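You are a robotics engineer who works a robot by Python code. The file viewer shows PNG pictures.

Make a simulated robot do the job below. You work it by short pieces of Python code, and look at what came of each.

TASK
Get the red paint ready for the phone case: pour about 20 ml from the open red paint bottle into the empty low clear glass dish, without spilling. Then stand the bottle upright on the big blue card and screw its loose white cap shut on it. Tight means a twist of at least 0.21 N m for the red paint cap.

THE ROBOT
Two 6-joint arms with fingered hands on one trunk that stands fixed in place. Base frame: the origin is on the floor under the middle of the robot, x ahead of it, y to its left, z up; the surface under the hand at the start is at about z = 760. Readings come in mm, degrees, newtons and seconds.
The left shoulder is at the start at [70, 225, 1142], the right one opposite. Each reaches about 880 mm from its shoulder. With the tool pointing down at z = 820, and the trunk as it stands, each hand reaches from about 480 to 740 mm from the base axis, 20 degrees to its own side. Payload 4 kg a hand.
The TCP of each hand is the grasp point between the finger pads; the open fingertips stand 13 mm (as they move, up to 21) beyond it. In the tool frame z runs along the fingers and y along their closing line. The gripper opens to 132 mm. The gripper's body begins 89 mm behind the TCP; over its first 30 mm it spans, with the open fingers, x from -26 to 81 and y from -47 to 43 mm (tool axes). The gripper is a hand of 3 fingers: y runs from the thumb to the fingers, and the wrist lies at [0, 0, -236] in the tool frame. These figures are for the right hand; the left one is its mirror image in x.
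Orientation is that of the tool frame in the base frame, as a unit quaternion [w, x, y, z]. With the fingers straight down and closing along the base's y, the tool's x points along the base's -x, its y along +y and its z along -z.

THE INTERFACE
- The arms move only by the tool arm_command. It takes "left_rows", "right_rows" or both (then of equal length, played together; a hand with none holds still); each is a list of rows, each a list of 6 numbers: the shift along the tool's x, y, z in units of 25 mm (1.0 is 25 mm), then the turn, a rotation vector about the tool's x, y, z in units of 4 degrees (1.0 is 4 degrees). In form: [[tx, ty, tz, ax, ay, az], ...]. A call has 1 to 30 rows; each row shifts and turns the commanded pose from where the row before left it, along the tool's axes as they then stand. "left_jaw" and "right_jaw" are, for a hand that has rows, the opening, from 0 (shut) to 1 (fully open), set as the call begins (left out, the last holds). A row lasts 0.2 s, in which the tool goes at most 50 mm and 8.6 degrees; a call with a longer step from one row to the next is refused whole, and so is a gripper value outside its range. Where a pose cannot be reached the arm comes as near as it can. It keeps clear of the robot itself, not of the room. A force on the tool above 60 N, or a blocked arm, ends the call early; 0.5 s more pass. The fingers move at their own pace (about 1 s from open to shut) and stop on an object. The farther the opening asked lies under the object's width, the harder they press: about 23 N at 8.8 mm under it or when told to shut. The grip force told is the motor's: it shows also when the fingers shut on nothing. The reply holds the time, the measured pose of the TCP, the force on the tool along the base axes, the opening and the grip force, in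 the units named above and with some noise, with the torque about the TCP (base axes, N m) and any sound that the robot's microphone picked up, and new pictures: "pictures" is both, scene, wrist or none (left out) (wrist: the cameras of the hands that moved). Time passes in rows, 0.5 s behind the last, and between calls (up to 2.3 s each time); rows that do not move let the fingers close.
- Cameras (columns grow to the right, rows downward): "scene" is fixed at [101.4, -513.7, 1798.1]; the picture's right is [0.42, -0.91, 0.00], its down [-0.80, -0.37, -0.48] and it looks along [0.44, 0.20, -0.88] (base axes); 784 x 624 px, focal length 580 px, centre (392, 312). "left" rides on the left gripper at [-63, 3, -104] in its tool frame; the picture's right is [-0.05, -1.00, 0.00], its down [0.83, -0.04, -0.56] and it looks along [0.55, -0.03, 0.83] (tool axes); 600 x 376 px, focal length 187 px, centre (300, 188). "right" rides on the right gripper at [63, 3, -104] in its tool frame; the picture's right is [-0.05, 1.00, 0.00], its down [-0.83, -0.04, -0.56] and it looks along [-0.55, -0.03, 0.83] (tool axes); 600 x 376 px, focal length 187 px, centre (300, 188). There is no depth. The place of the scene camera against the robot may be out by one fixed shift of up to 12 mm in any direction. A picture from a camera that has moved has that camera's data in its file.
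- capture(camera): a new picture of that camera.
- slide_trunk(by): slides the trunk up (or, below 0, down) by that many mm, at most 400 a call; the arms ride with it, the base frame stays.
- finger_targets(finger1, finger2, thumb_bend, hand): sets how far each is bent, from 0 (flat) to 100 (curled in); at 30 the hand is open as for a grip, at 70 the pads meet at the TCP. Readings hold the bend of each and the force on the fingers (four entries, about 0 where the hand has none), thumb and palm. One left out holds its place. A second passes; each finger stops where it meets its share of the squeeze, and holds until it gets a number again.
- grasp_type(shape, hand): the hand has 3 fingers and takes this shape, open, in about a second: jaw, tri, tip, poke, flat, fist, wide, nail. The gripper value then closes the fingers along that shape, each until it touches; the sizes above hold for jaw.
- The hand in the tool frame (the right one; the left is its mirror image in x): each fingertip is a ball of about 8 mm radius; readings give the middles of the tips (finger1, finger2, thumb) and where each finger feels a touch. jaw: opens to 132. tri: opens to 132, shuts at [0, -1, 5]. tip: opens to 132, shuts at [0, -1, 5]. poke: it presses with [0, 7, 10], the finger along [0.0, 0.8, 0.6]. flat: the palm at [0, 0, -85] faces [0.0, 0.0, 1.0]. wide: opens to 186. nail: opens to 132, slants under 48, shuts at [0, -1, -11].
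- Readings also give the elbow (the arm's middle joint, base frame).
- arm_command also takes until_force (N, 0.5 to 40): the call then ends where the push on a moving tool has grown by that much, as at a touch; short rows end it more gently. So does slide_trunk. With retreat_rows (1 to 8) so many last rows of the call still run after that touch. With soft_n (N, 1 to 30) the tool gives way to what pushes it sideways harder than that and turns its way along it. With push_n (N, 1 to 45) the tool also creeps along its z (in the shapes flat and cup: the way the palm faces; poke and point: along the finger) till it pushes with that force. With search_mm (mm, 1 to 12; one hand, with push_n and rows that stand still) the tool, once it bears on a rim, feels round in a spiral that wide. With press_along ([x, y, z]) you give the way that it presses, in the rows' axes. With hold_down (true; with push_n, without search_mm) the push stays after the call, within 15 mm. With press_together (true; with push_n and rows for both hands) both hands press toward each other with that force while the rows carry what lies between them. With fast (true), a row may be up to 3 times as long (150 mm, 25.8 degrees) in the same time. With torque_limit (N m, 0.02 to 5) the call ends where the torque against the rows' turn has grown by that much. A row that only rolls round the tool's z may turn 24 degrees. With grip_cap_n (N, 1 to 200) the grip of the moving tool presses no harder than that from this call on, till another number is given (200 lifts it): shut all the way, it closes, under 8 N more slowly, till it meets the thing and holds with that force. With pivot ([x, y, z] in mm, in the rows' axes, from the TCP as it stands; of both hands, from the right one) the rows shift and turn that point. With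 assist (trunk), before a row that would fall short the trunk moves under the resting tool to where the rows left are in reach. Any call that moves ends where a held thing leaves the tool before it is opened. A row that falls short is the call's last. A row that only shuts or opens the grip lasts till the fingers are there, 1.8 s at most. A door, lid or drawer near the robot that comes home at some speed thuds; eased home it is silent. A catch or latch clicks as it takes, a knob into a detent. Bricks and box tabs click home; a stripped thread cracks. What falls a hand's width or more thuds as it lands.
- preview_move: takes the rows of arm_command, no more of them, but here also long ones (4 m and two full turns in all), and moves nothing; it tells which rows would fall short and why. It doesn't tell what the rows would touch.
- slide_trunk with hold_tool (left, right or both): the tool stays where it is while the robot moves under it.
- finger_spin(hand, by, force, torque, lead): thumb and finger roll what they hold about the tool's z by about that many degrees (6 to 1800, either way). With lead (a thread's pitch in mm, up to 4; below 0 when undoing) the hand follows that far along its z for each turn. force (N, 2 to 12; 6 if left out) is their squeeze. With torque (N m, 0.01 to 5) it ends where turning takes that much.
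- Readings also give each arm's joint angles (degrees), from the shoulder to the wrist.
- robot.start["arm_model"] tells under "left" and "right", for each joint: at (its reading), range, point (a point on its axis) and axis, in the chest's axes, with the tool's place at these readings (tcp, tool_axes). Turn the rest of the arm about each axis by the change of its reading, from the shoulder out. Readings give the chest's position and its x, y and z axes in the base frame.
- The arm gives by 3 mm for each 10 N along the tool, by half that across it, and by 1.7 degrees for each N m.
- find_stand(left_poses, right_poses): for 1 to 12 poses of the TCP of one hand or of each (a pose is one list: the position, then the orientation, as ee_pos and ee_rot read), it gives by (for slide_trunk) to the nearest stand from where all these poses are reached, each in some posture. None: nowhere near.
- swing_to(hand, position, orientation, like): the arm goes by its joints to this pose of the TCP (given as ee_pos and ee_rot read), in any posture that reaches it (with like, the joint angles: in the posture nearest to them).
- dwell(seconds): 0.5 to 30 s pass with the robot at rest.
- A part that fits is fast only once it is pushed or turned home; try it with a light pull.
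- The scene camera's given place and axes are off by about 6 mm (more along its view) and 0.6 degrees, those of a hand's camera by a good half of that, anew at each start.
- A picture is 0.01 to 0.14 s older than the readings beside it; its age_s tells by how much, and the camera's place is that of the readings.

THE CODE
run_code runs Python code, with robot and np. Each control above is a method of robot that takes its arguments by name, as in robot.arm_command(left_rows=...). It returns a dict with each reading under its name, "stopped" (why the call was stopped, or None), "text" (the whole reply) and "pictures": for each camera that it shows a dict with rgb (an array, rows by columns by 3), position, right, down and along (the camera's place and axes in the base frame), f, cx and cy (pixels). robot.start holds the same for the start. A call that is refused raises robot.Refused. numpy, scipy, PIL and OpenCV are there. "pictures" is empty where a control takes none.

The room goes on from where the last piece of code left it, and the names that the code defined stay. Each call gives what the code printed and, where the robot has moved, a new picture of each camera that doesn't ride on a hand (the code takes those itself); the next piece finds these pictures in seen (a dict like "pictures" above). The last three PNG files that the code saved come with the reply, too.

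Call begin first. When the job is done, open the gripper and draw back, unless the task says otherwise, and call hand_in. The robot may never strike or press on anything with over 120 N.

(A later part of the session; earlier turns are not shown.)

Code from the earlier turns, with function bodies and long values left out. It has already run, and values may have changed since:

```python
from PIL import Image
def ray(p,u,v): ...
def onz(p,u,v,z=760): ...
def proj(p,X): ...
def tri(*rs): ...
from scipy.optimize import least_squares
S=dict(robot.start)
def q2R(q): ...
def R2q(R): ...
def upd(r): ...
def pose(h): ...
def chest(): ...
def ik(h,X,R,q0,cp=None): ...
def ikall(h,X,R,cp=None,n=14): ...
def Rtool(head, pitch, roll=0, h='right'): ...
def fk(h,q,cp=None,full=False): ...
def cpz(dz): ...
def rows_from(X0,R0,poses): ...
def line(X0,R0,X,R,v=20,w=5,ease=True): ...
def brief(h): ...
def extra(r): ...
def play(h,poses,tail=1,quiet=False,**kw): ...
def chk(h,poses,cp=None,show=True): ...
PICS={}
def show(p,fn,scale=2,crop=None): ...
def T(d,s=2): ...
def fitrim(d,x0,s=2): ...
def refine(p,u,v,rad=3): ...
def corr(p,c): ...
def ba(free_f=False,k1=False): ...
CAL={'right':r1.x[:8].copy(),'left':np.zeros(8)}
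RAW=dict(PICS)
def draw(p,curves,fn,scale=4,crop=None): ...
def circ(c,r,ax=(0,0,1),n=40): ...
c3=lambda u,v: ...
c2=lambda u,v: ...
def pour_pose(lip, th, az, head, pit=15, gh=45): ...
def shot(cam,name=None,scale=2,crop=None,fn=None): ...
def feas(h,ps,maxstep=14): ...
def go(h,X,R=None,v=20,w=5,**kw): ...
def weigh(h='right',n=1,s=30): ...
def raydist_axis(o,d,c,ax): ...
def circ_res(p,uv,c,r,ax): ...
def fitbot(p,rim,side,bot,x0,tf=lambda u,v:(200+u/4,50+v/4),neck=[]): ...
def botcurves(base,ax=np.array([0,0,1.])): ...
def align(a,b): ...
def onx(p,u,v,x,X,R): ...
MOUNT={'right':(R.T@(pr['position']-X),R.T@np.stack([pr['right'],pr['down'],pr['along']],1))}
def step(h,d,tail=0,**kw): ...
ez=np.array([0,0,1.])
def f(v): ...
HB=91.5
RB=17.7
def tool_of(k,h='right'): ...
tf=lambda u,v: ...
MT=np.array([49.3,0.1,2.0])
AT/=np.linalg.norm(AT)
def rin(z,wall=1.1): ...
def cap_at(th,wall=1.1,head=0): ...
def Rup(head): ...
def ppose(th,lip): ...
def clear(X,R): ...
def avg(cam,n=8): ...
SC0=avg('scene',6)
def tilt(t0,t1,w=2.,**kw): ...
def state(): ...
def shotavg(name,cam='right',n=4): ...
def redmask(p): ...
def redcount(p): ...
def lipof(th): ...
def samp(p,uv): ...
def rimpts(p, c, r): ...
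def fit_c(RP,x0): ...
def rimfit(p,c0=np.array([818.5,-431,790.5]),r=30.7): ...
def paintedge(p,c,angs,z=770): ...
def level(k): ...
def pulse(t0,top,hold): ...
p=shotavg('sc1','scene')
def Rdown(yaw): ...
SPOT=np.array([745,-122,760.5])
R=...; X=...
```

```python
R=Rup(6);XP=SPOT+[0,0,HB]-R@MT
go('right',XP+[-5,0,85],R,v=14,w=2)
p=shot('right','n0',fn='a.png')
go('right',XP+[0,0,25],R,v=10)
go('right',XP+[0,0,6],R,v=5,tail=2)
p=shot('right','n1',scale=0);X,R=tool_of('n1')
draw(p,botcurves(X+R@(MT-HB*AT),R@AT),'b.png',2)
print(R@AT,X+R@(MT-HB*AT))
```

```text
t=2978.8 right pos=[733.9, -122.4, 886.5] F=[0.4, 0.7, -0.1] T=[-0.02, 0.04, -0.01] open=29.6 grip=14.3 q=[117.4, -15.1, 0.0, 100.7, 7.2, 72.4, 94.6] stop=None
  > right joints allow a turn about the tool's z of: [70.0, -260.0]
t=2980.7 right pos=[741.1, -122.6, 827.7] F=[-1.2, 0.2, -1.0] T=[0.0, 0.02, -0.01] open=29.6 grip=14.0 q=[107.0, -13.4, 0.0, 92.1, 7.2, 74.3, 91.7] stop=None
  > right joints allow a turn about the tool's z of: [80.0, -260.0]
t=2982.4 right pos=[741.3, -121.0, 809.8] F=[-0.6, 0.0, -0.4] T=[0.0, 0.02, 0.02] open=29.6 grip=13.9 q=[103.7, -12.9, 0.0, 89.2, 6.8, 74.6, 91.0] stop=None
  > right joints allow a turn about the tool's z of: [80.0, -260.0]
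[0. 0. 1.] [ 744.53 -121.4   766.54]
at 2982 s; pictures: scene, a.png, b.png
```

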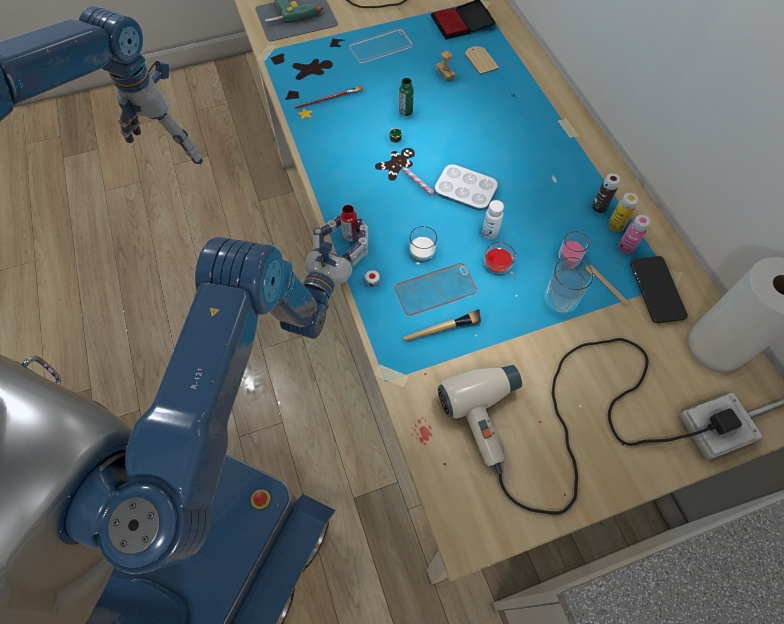

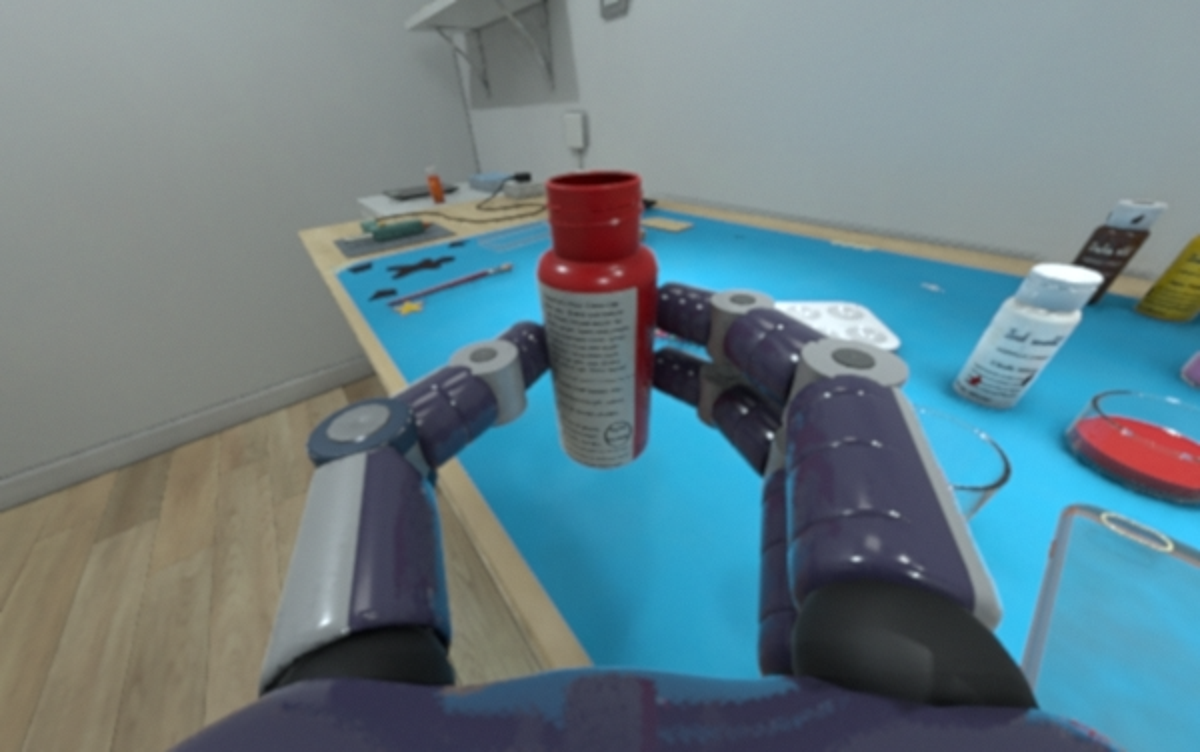

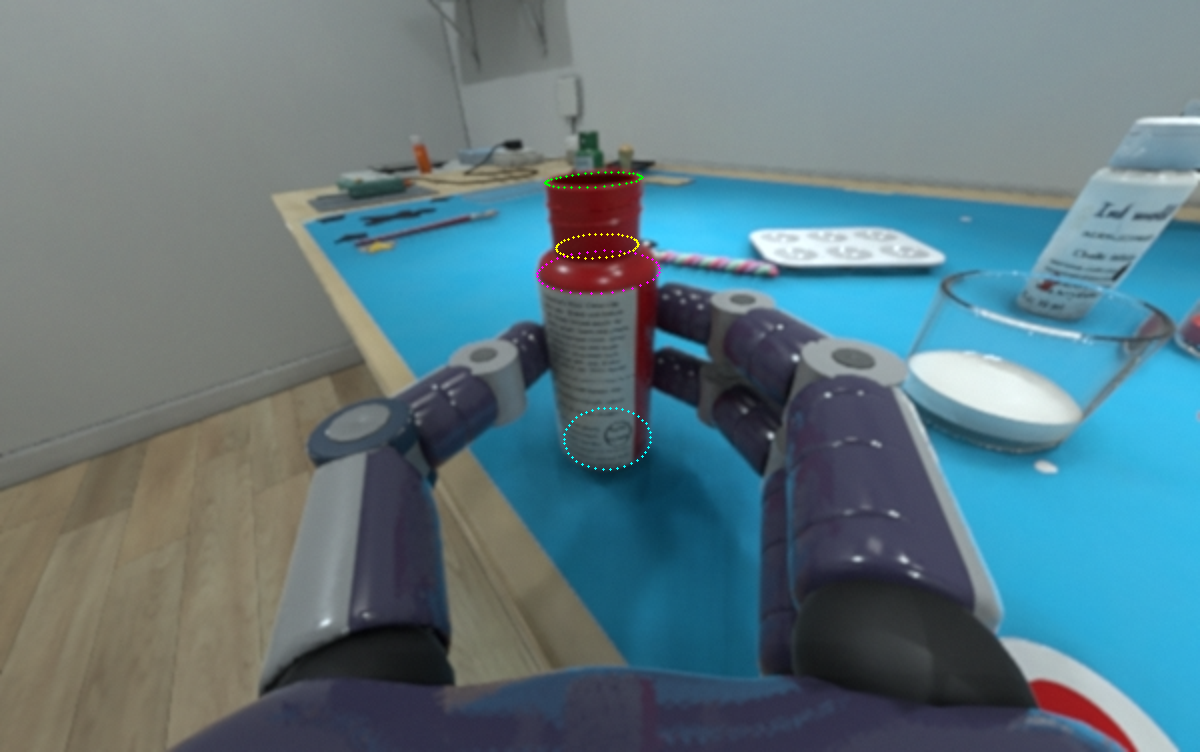

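```python
step('right',[0,0,-3]);
for i in range(14):
    step('right',[0,0,-.5]); upd(robot.dwell(seconds=2))
    print(S['right_ee_pos'],S['right_mean force'])
    if S['right_mean force'][2]>0: break
shot('right','n2',4,(200,50,420,260),'a.png');
```

```text
[740.2, -122.6, 806.2] [-0.02, -0.17, -0.53]
[740.2, -122.6, 806.2] [-0.31, 0.13, -0.62]
[739.8, -122.9, 805.8] [0.0, 0.1, -0.45]
[739.9, -122.9, 805.8] [0.02, -0.07, -0.5]
[741.2, -122.5, 803.3] [0.04, 0.14, -0.55]
[741.2, -122.5, 803.3] [-0.06, 0.14, -0.53]
[740.8, -122.7, 803.1] [0.17, 0.1, 0.3]
at 3000 s; pictures: scene, a.png
```

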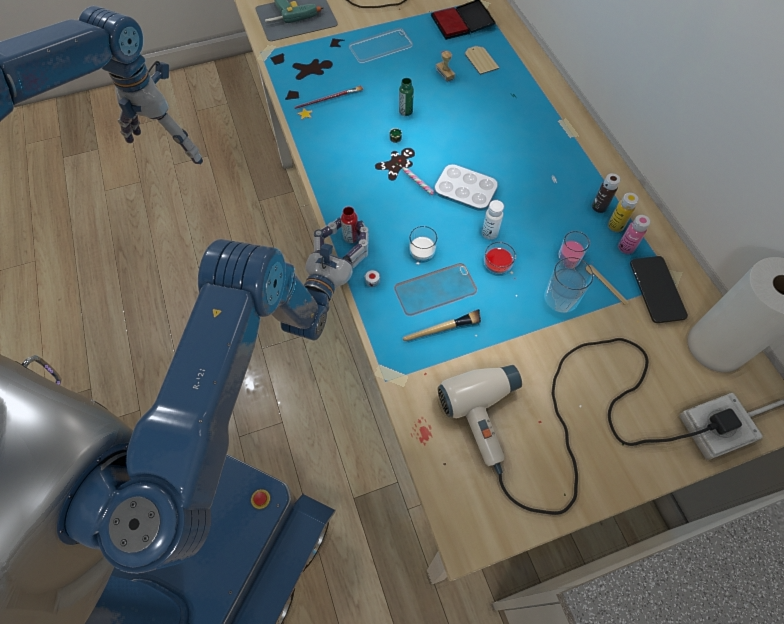

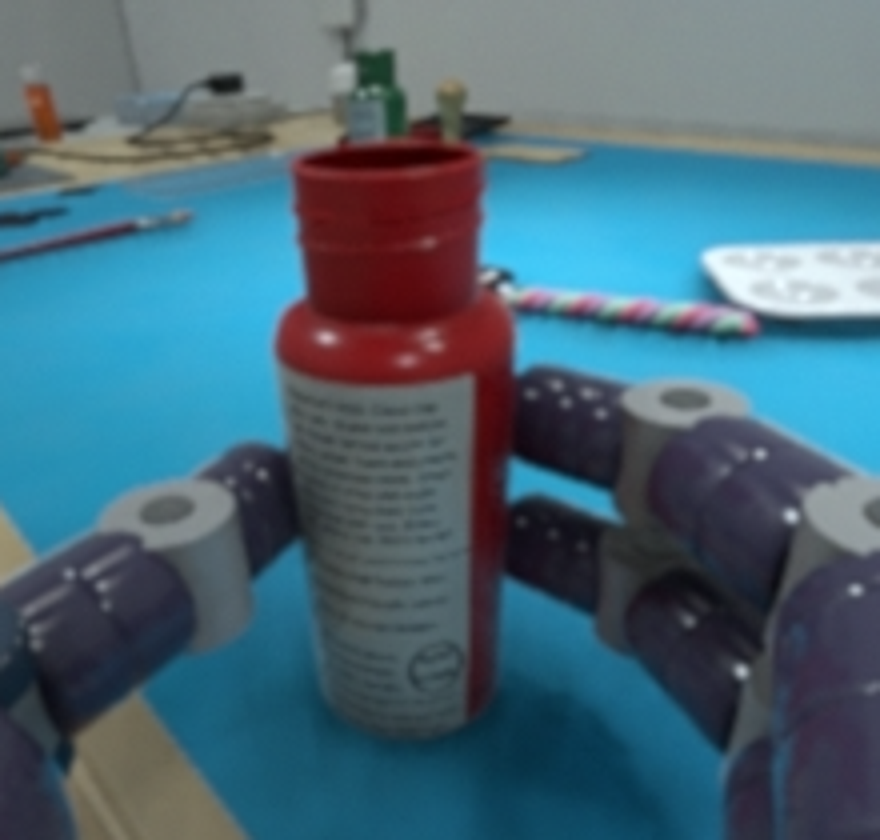

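```python
X,R=pose('right');BOT=X+R@(MT-HB*AT);print(BOT)
r=upd(robot.arm_command(right_rows=[[0]*6]*6,right_jaw=0.44));print(brief('right'))
go('right',X+[0,0,20]-R[:,2]*8,R,v=6)
go('right',X+[0,0,40]-R[:,2]*60,R,v=12)
shot('right','n3',fn='a.png')
go('right',[670,-200,1000],Rtool(0,20),v=25,w=3)
X=np.array([650,-215,960.]);print(ik('right',X,Rdown(180),[127,0,0,66,0,-60,-90]),ik('right',X,Rdown(0),[127,0,0,66,0,-60,90]))
```

```text
[ 744.48 -122.32  760.8 ]
t=3001.9 right pos=[740.8, -122.8, 803.1] F=[1.2, -0.2, 0.7] T=[0.02, 0.01, -0.02] open=57.6 grip=0.1 q=[102.6, -12.6, 0.0, 88.2, 6.6, 74.8, 90.8] stop=None
t=3003.4 right pos=[734.8, -124.3, 823.8] F=[0.4, 0.1, 0.6] T=[-0.01, 0.01, -0.01] open=57.6 grip=0.0 q=[106.4, -13.5, 0.0, 92.9, 7.2, 75.6, 91.8] stop=None
  > right joints allow a turn about the tool's z of: [80.0, -260.0]
t=3005.2 right pos=[677.7, -126.4, 845.3] F=[-0.7, -0.1, -0.3] T=[-0.02, 0.04, 0.01] open=57.6 grip=0.0 q=[112.9, -17.3, 0.0, 107.6, 10.4, 83.4, 95.4] stop=None
  > right joints allow a turn about the tool's z of: [70.0, -260.0]
t=3007.4 right pos=[670.9, -201.4, 999.9] F=[-0.2, -0.2, -0.5] T=[-0.03, -0.04, 0.06] open=57.6 grip=0.0 q=[151.7, -7.6, 0.0, 122.8, 1.6, 42.5, 96.2] stop=None
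  > right joints allow a turn about the tool's z of: [70.0, -260.0]
(array([134.43,  -1.26,   0.  ,  64.17,   0.93, -69.26, -89.41]), 1.4013641422562865e-12) (array([134.44,  -1.26,   0.  ,  64.18,   0.93, -69.26,  90.59]), 3.635164869462886e-12)
at 3007 s; pictures: scene, a.png
```

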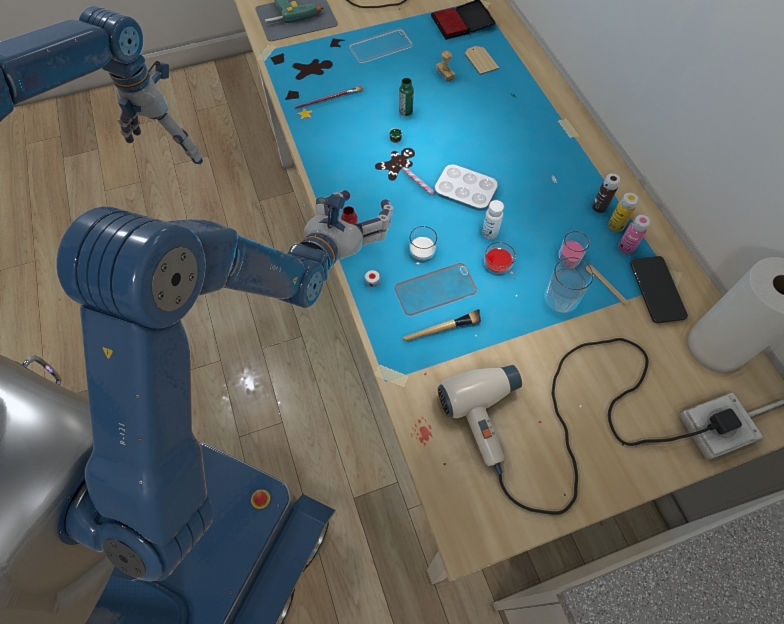

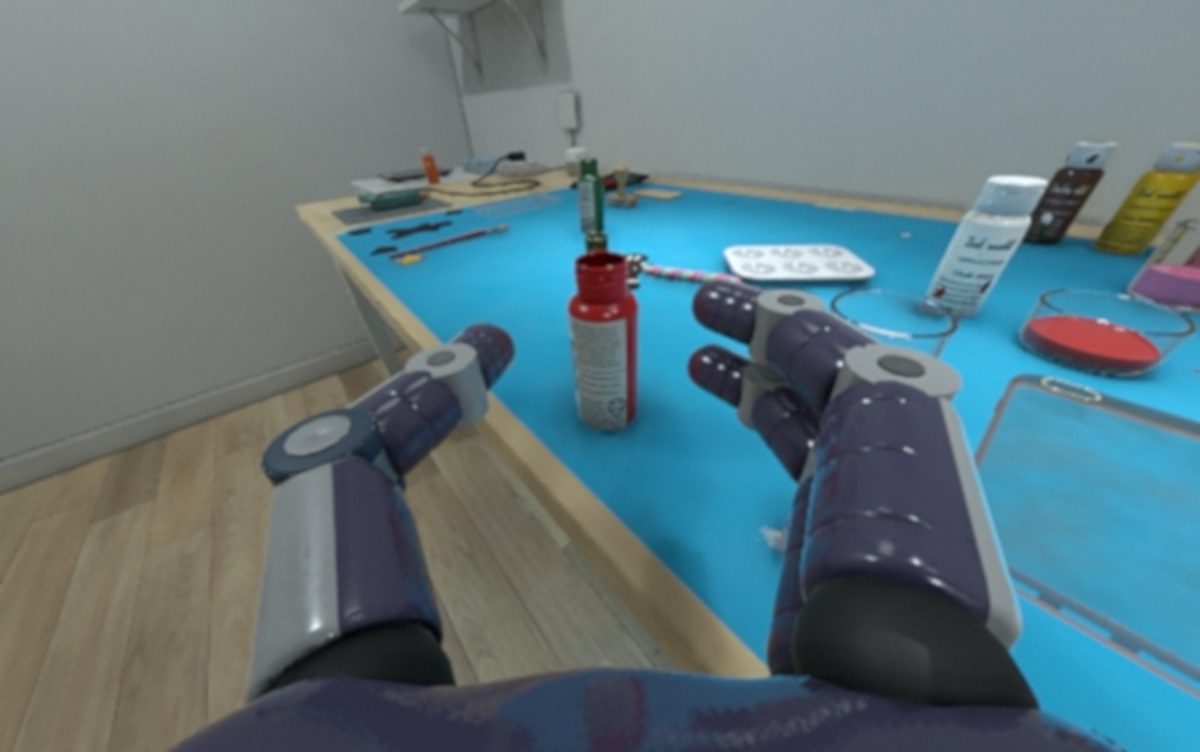

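```python
X=np.array([655,-215,960.]);R=Rdown(180);q,e=ik('right',X,R,[127,0,0,66,0,-60,-90])
r=upd(robot.swing_to(hand='right',position=X.tolist(),orientation=R2q(R),like=q.tolist()));print(brief('right'));extra(r)
go('right',[655,-215,900],Rdown(180),right_jaw=0.5)
go('right',[660,-213,825],Rdown(180),v=15,tail=3)
p=shotavg('p1');show(p,'a.png',2)
go('right',[660,-213,825],Rdown(235),w=6,tail=3)
p=shotavg('p2');show(p,'b.png',2)
```

```text
t=3011.6 right pos=[654.6, -215.0, 958.8] F=[0.0, -0.2, -0.1] T=[-0.01, 0.01, -0.03] open=57.7 grip=0.0 q=[133.8, -1.1, 0.0, 62.8, 0.9, -70.4, -89.3] stop=None
t=3013.3 right pos=[655.3, -214.9, 900.6] F=[0.7, -0.5, 0.1] T=[0.03, 0.02, 0.01] open=64.8 grip=0.2 q=[129.9, -1.2, 0.0, 67.0, 0.7, -61.7, -89.7] stop=None
  > right joints allow a turn about the tool's z of: [260.0, -80.0]
t=3015.5 right pos=[660.6, -212.8, 825.3] F=[-0.5, 0.1, 0.0] T=[0.01, 0.02, 0.0] open=64.8 grip=0.0 q=[121.8, -1.5, 0.0, 65.8, 0.9, -54.7, -89.1] stop=None
  > right joints allow a turn about the tool's z of: [260.0, -80.0]
t=3018.6 right pos=[660.0, -213.6, 826.8] F=[0.7, 0.3, -0.1] T=[0.01, 0.0, 0.01] open=64.8 grip=0.0 q=[121.8, -1.3, 0.0, 65.6, 0.8, -55.1, -144.3] stop=None
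  > right joints allow a turn about the tool's z of: [310.0, -20.0]
at 3019 s; pictures: scene, a.png, b.png
```

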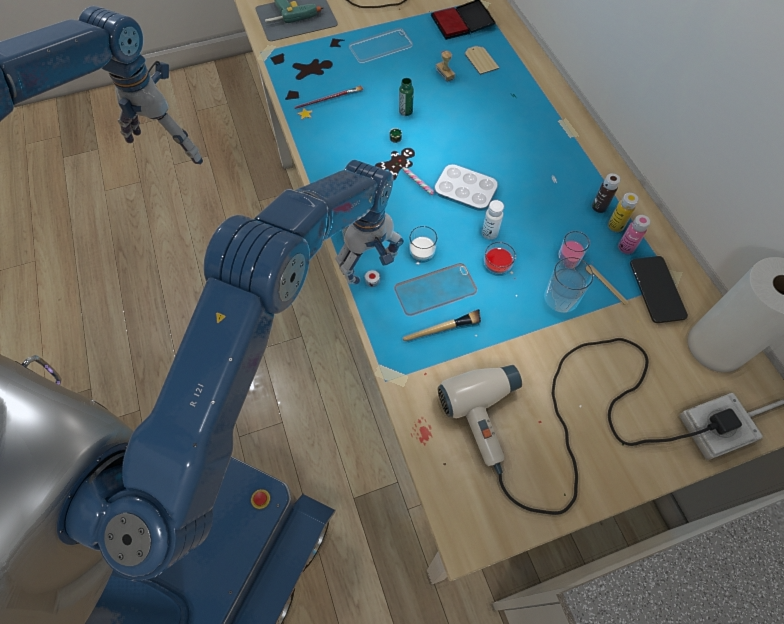

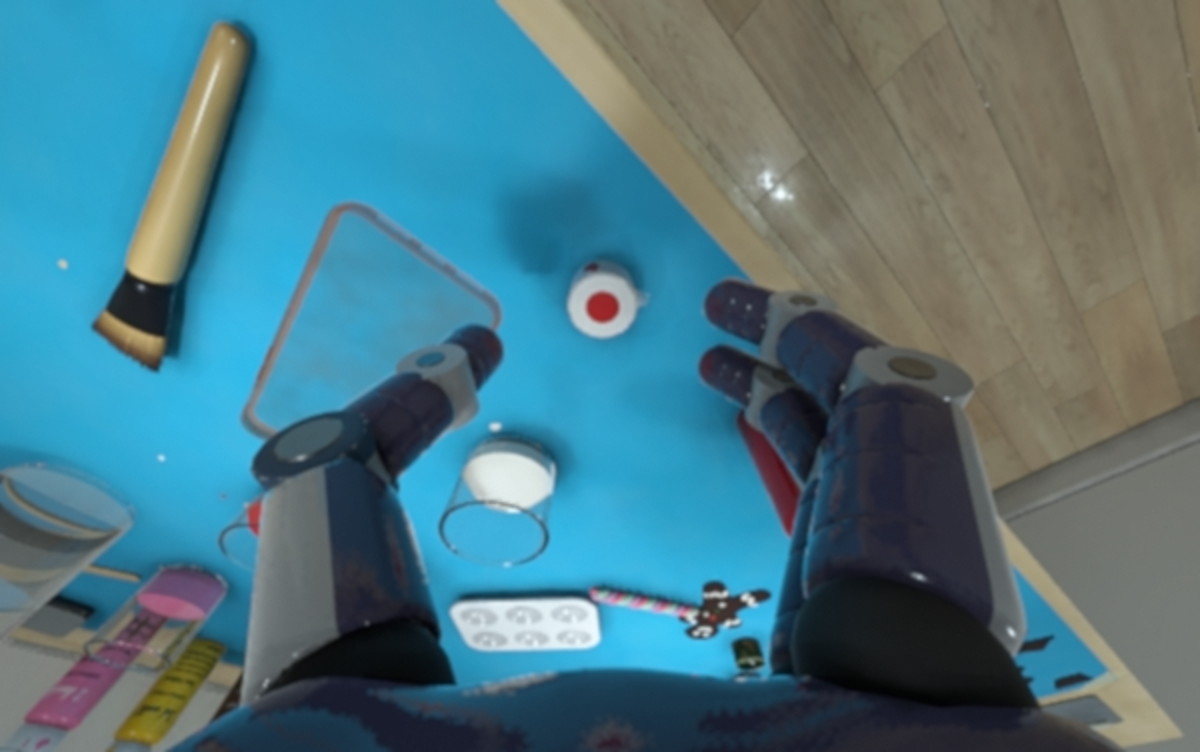

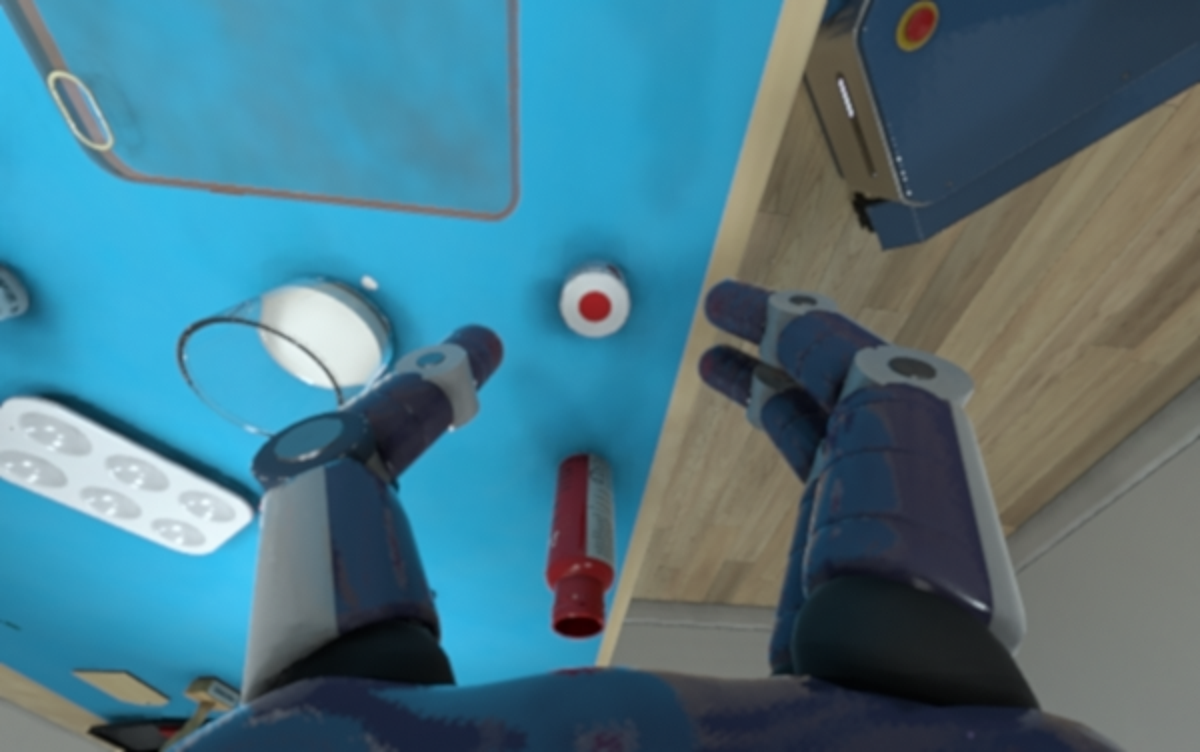

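```python
def spin_to(y0,y1,X,h='right',w=12):
    n=int(np.ceil(abs(y1-y0)/w))
    return play(h,[(np.array(X,float),Rdown(y)) for y in np.linspace(y0,y1,n+1)[1:]],tail=3)
spin_to(235,100,[660,-213,825]);p=shotavg('p3')
spin_to(100,20,[660,-213,825]);p=shotavg('p4')
Image.fromarray(np.hstack([PICS[k]['rgb'][115:185,265:335] for k in('p1','p2','p3','p4')])).resize((280*6,70*6),Image.BICUBIC).save('a.png')
def reddot(p,guess,rad=14):
    u,v=np.round(proj(p,guess)).astype(int);a=p['rgb'][v-rad:v+rad,u-rad:u+rad].astype(float)
    w=np.clip((a[...,0]-a[...,1]-25)/60,0,1);yy,xx=np.mgrid[:2*rad,:2*rad]
    return u-rad+.5+(w*xx).sum()/w.sum(),v-rad+.5+(w*yy).sum()/w.sum()
dots={k:reddot(PICS[k],[664,-212,779]) for k in('p1','p2','p3','p4')}
print(dots,tri(*[ray(PICS[k],*dots[k]) for k in dots]),tri(*[ray(RAW[k],*dots[k]) for k in dots]))
```

```text
t=3021.7 right pos=[659.8, -212.1, 824.1] F=[-0.3, -0.4, 0.1] T=[-0.01, -0.02, -0.02] open=64.8 grip=0.1 q=[121.5, -1.4, 0.0, 65.7, 1.1, -55.0, -9.5] stop=None
  > right joints allow a turn about the tool's z of: [180.0, -160.0]
t=3023.8 right pos=[659.5, -215.7, 824.6] F=[1.1, 0.0, -0.1] T=[-0.01, 0.01, 0.0] open=64.8 grip=0.0 q=[121.7, -1.4, 0.0, 65.8, 0.5, -54.7, 71.0] stop=None
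  > right joints allow a turn about the tool's z of: [100.0, -240.0]
{'p1': (np.float64(301.32847955902616), np.float64(153.70413412953604)), 'p2': (np.float64(297.4583097528768), np.float64(153.2225995095265)), 'p3': (np.float64(307.44449386230207), np.float64(150.05959793631027)), 'p4': (np.float64(298.5891527975245), np.float64(142.47181567282763))} (array([ 665.39, -212.12,  778.38]), [1.405254530566744, 0.9182852411634458, 0.5711602707167212, 0.6571587464516319]) (array([ 665.61, -212.01,  771.12]), [1.5514394764136834, 0.6243053507717096, 0.7924990802995918, 0.8554590704950704])
at 3024 s; pictures: scene, a.png
```

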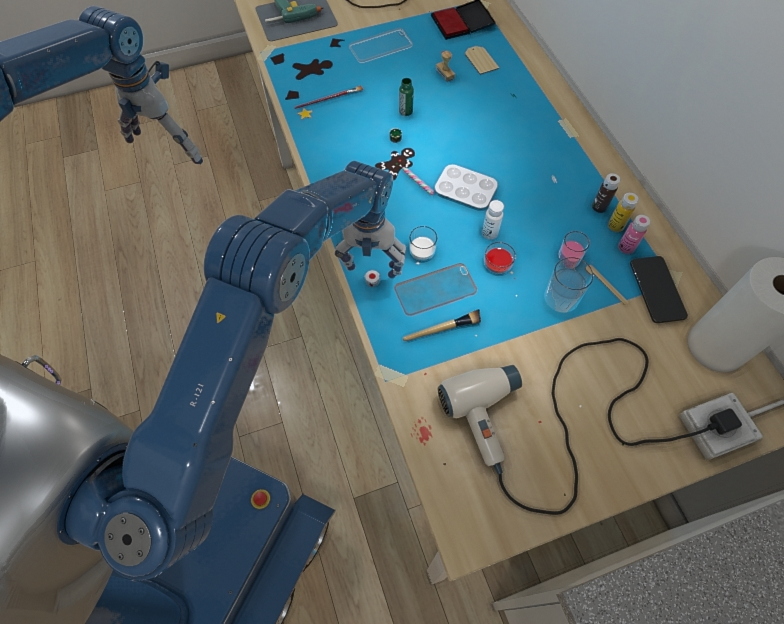

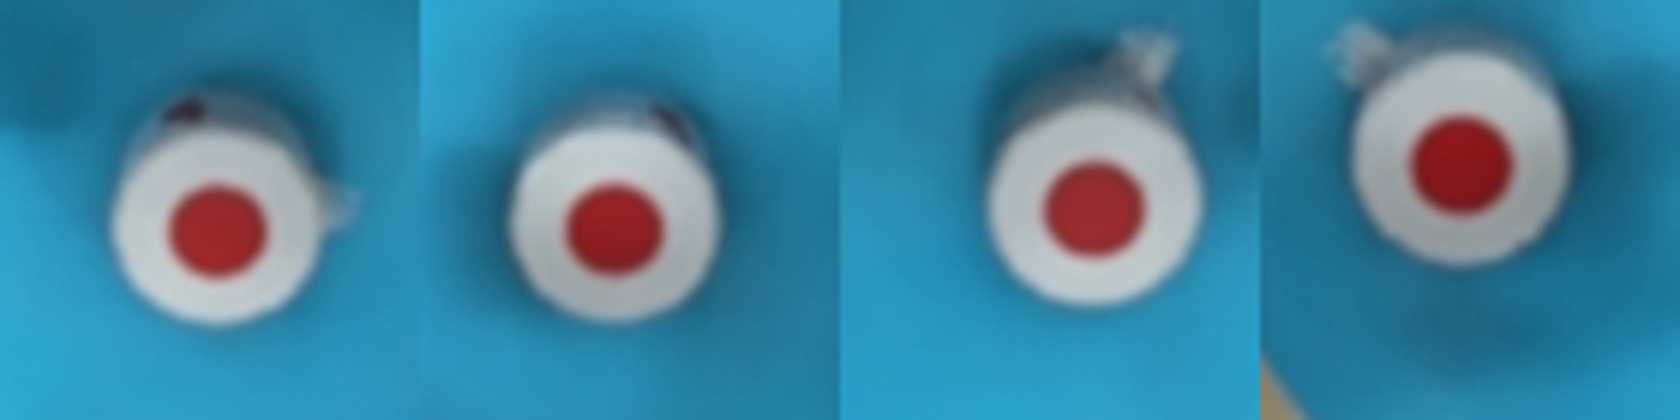

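```python
go('right',[650,-225,900],Rdown(20))
spin_to(20,225,[650,-225,900])
X=np.array([640,60,900.]);R=Rtool(-58,10,h='left');q,e=ik('left',X,R,[90,-15,0,60,-50,60,120]);print(q,e,S['left_joint angles'])
r=upd(robot.swing_to(hand='left',position=X.tolist(),orientation=R2q(R),like=q.tolist()));print(brief('left'));extra(r)
upd(robot.dwell(seconds=1))
p=shotavg('q0','left');show(p,'a.png',2)
X,R=pose('left');MOUNT['left']=(R.T@(p['position']-X),R.T@np.stack([p['right'],p['down'],p['along']],1));print(MOUNT['left'])
```

```text
t=3025.4 right pos=[650.9, -224.2, 900.9] F=[-0.3, -0.1, 0.5] T=[0.01, 0.03, 0.02] open=64.8 grip=0.1 q=[131.1, -0.1, 0.0, 69.4, 0.0, -60.1, 70.1] stop=None
  > right joints allow a turn about the tool's z of: [100.0, -240.0]
t=3029.6 right pos=[648.8, -223.2, 899.4] F=[-1.1, -0.5, -0.7] T=[0.03, 0.0, -0.01] open=64.8 grip=0.1 q=[130.7, 0.0, 0.0, 68.5, 0.3, -61.4, -135.2] stop=None
  > right joints allow a turn about the tool's z of: [300.0, -30.0]
[123.34   6.54   0.   101.38 -69.22  68.41 108.31] 1.2549132336289932e-11 [133.3, 0.0, 0.0, 60.9, 0.0, -71.5, 90.0]
t=3033.5 left pos=[639.6, 58.5, 900.2] F=[0.3, 0.1, 0.2] T=[-0.05, 0.0, 0.0] open=131.9 grip=0.1 q=[123.6, 6.5, 0.0, 102.1, -68.8, 68.5, 107.7] stop=None
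(array([ -62.1 ,    3.52, -105.42]), array([[-0.05,  0.83,  0.55],
       [-1.  , -0.05, -0.02],
       [ 0.01, -0.56,  0.83]]))
at 3035 s; pictures: scene, a.png
```

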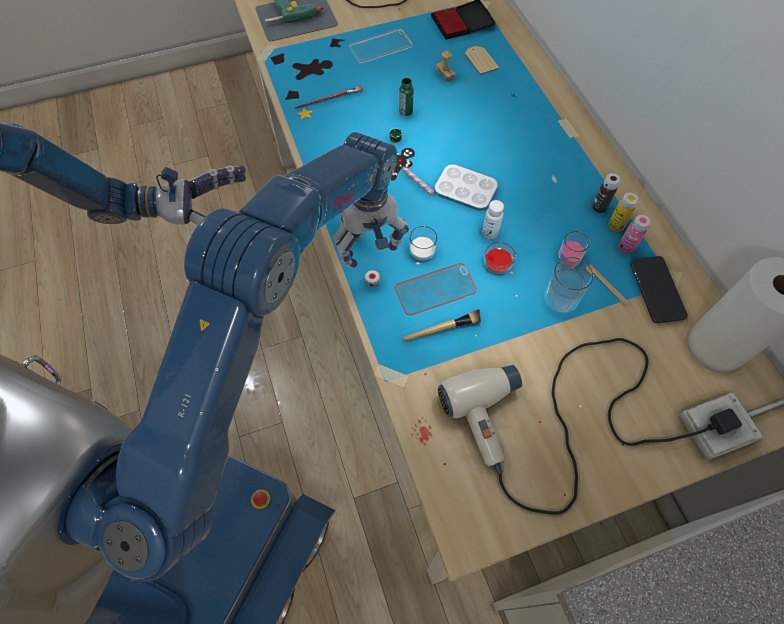

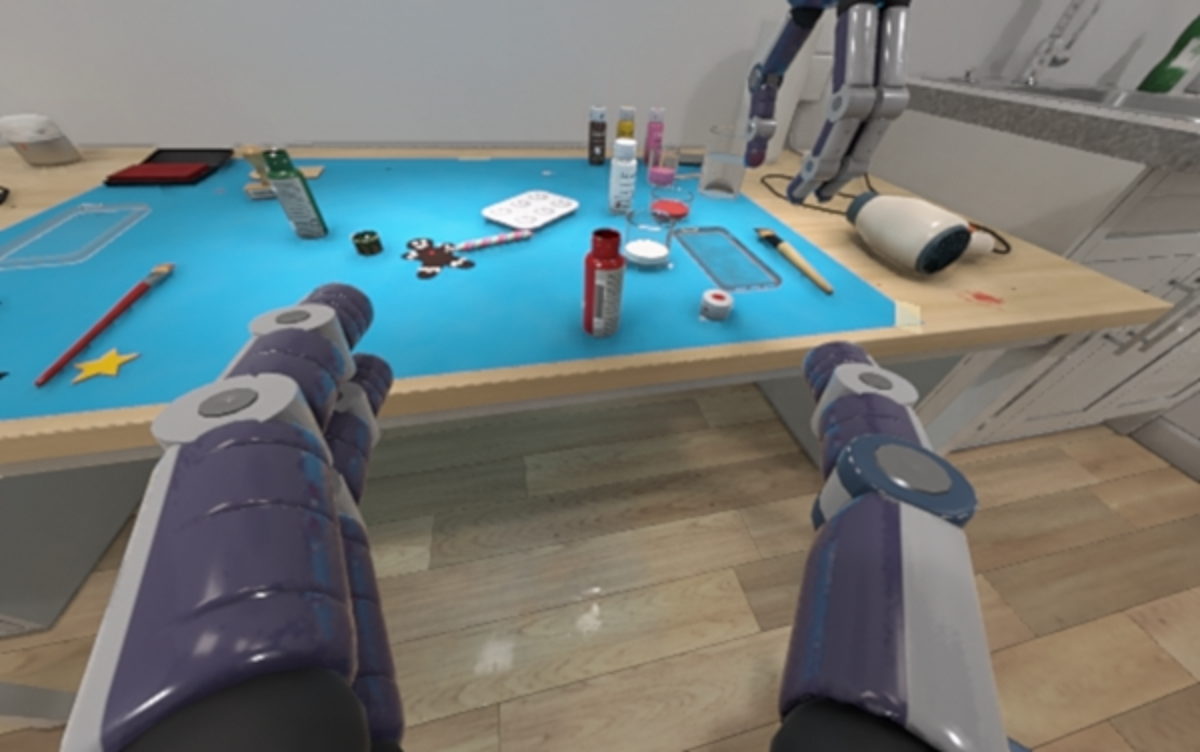

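```python
MOUNT['left']=(np.array([-63,3,-104.]),MOUNT['left'][1]);MOUNT['right']=(np.array([63,3,-104.]),MOUNT['right'][1])
RL=Rtool(-60,1,h='left')
go('left',[690,-25,850],RL,left_jaw=0.45)
go('left',BOT+[0,0,34]-RL[:,2]*60,RL,v=12,tail=3)
p=shotavg('q1','left');draw(p,botcurves(BOT)+[circ([665.4,-212.1,779],15),circ([665.4,-212.1,760.5],15)],'a.png',4,(230,60,530,230))
r=upd(robot.grasp_type(shape='tri',hand='right'));print(S['right_fingertips'],S['right_opening'])
for j in(.4,.22):
    r=upd(robot.arm_command(right_rows=[[0]*6]*5,right_jaw=j));print(j,S['right_fingertips'],S['right_opening'])
shot('right',fn='b.png');
```

```text
t=3036.8 left pos=[690.3, -23.2, 850.5] F=[-0.2, 0.9, -0.3] T=[0.02, -0.02, -0.01] open=59.2 grip=0.1 q=[104.8, -5.9, 0.0, 78.1, -56.9, 75.6, 111.9] stop=None
  > left joints allow a turn about the tool's z of: [280.0, -50.0]
t=3039.5 left pos=[714.0, -71.1, 795.3] F=[-0.6, -0.4, -0.5] T=[0.03, -0.02, -0.02] open=59.5 grip=0.0 q=[91.8, -10.4, 0.0, 59.6, -54.2, 69.6, 114.8] stop=None
  > left joints allow a turn about the tool's z of: [290.0, -50.0]
[[11.3, 72.3, 6.4], [-12.1, 73.4, 5.6], [-0.1, -73.2, 5.7]] 130.6
0.4 [[12.7, 33.8, 4.6], [-12.2, 34.0, 5.4], [-0.1, -35.0, 3.9]] 52.4
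0.22 [[12.9, 21.7, 4.8], [-12.3, 21.8, 5.1], [-0.3, -23.4, 4.1]] 28.3
at 3045 s; pictures: scene, a.png, b.png
```

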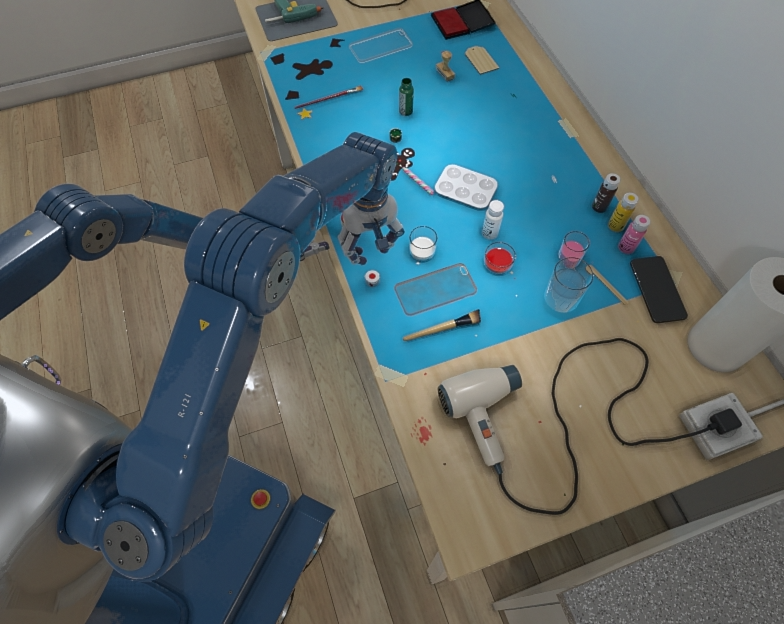

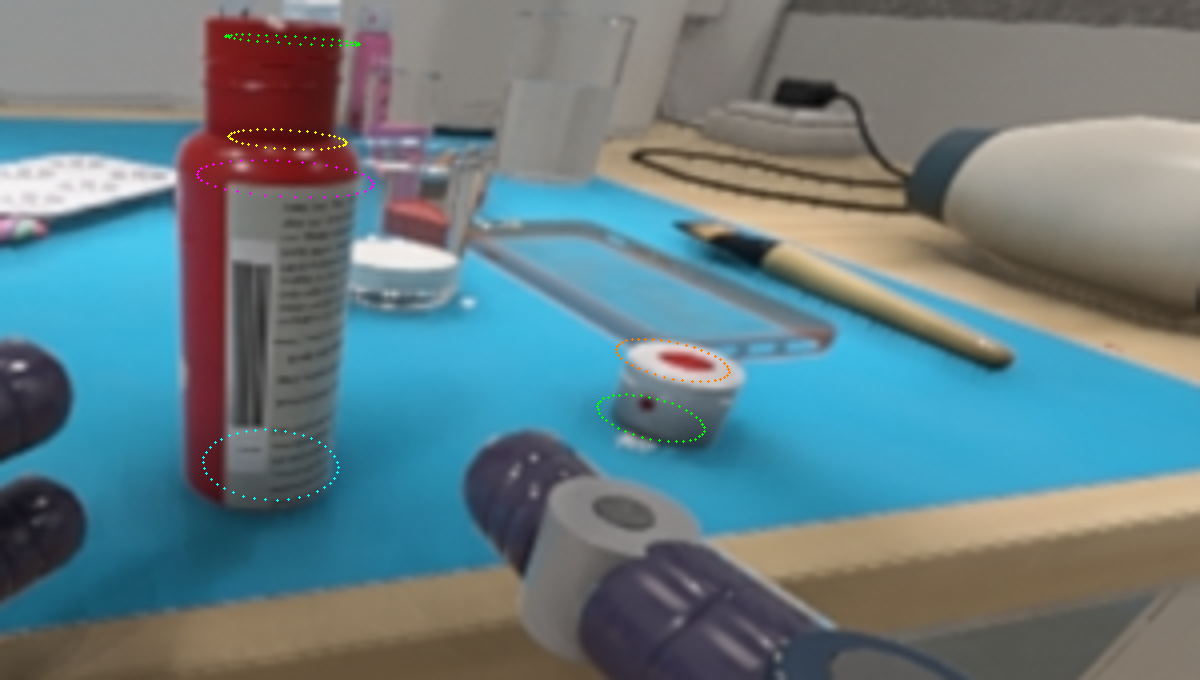

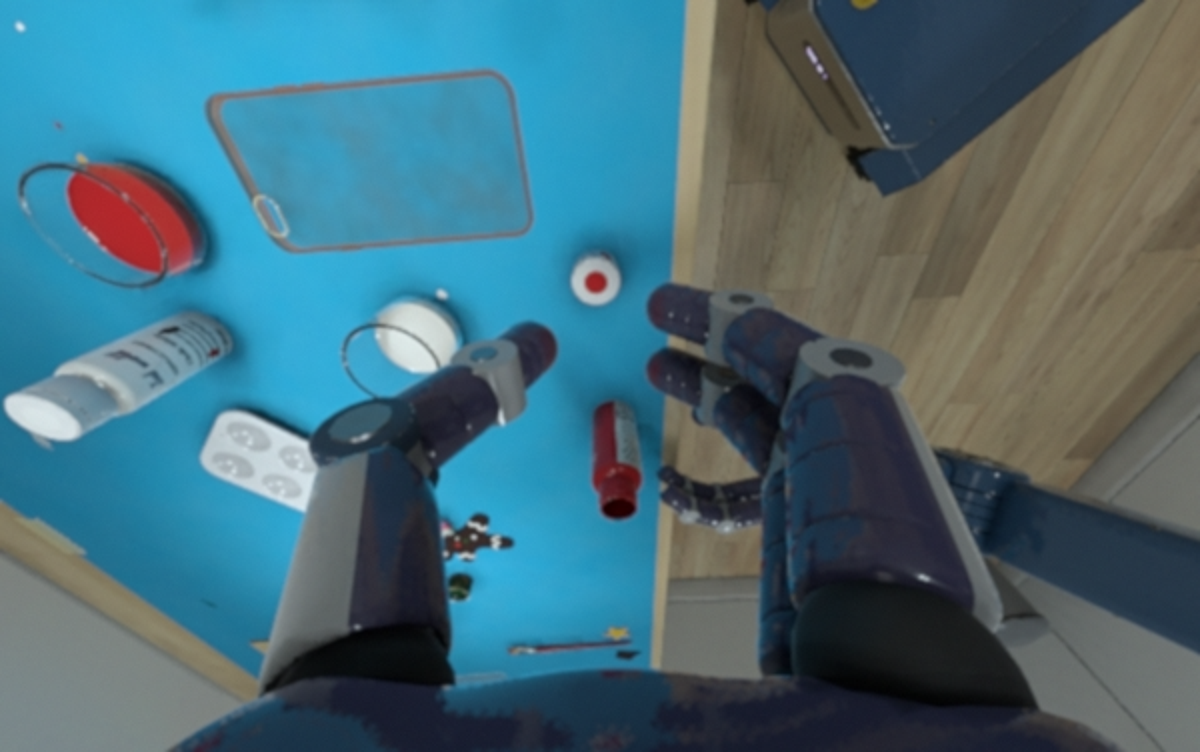

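```python
r=upd(robot.grasp_type(shape='jaw',hand='right'))
CAPT=np.array([665.3,-212.1,779.])
k1=lambda u,v:(230+u/4,60+v/4)
KN=[('q1',reddot(RAW['q1'],CAPT,10),CAPT),('q1',k1(468,302),[746,-280,760.5]),('q1',k1(1111,346),[521.5,-394.8,760]),
    ('q0',(717/2,297/2),CAPT),('q0',(671/2,267/2),[746,-280,760.5]),('q0',(547/2,173/2),[1088.5,-471.7,761.5]),('q0',(625/2,143/2),[882,-390,855.6])]
Xq,Rq=tool_of('q1','left');lt=[Xq+Rq@np.array(t) for t in S['left_fingertips']];print(S['left_fingertips'])
def f(v):
    c=np.r_[v[:6],0,0];P={k:corr(RAW[k],c) for k in('q0','q1')};o=[];b=np.r_[v[6:8],760.5]
    for k,uv,X in KN:o+=list((proj(P[k],X)-uv)/.8)
    o+=list((proj(P['q1'],b+ez*HB)-k1(275,21))/.8)+list((proj(P['q0'],b+ez*HB)-(303,117.5))/.8)
    o.append(circ_res(P['q1'],k1(265,508),b+ez,RB-.7,ez)/.8)
    for a in[(178,170),(358,175),(183,400),(337,400)]:o.append((raydist_axis(*ray(P['q1'],*k1(*a)),b,ez)-RB)/.6)
    for i,a in[(0,(72,395)),(0,(15,339)),(1,(86,525)),(1,(35,476)),(2,(465,485)),(2,(525,430))]:
        oo,d=ray(P['q1'],*k1(*a));o.append((np.linalg.norm(np.cross(lt[i]-oo,d))-(8.7 if i==2 else 8))/.6)
    return o+list(v[:3]/.5)+list(v[3:6]/3)+list((v[6:8]-BOT[:2])/1.5)
s=least_squares(f,np.r_[np.zeros(6),BOT[:2]]);print(s.x,s.fun.round(1))
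CAL['left']=np.r_[s.x[:6],0,0];BOT2=np.r_[s.x[6:8],760.5]
for k in('q0','q1'):PICS[k]=corr(RAW[k],CAL['left'])
draw(PICS['q1'],botcurves(BOT2)+[circ(CAPT,15),circ(CAPT-ez*18.5,15)],'a.png',4,(230,60,530,230))
RC=Rdown(225)
go('right',CAPT+[0,0,40]-RC[:,1]*1.5,RC,right_jaw=0.38)
go('right',CAPT+[0,0,12]-RC[:,1]*1.5,RC,v=8,tail=3)
p=shotavg('r0');draw(p,[circ(CAPT,15),circ(CAPT-ez*18.5,15)],'b.png',6,(220,110,400,230))
p=shotavg('q2','left');show(p,'c.png',6,(330,90,480,210))
```

```text
[[-11.9, 38.3, 5.5], [12.2, 38.0, 5.3], [0.0, -39.3, 4.0]]
[   0.33   -0.06    0.1     1.66   -1.28    8.55  746.28 -122.17] [-1.2  0.  -0.6 -0.4 -0.1 -0.6  0.4  0.6 -0.6 -0.6  0.6  0.5  0.7 -0.2 -0.2  0.8  0.3 -0.8 -0.1 -0.7 -1.  -0.3 -0.5  0.1 -1.3 -0.5  0.2  0.1  0.5
  0.7 -0.1  0.2  0.6 -0.4  2.9  1.2  0.1]
t=3048.1 right pos=[667.1, -213.7, 818.6] F=[-0.2, -0.4, -0.9] T=[-0.03, 0.0, -0.03] open=51.2 grip=0.1 q=[119.9, -1.3, 0.0, 63.4, 0.7, -55.4, -134.2] stop=None
  > right joints allow a turn about the tool's z of: [300.0, -30.0]
t=3050.0 right pos=[665.7, -213.6, 791.9] F=[0.5, -0.4, 0.2] T=[0.01, 0.04, 0.0] open=50.8 grip=0.0 q=[117.1, -1.5, 0.0, 62.9, 0.7, -53.0, -134.1] stop=None
  > right joints allow a turn about the tool's z of: [300.0, -30.0]
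at 3050 s; pictures: scene, a.png, b.png, c.png
```

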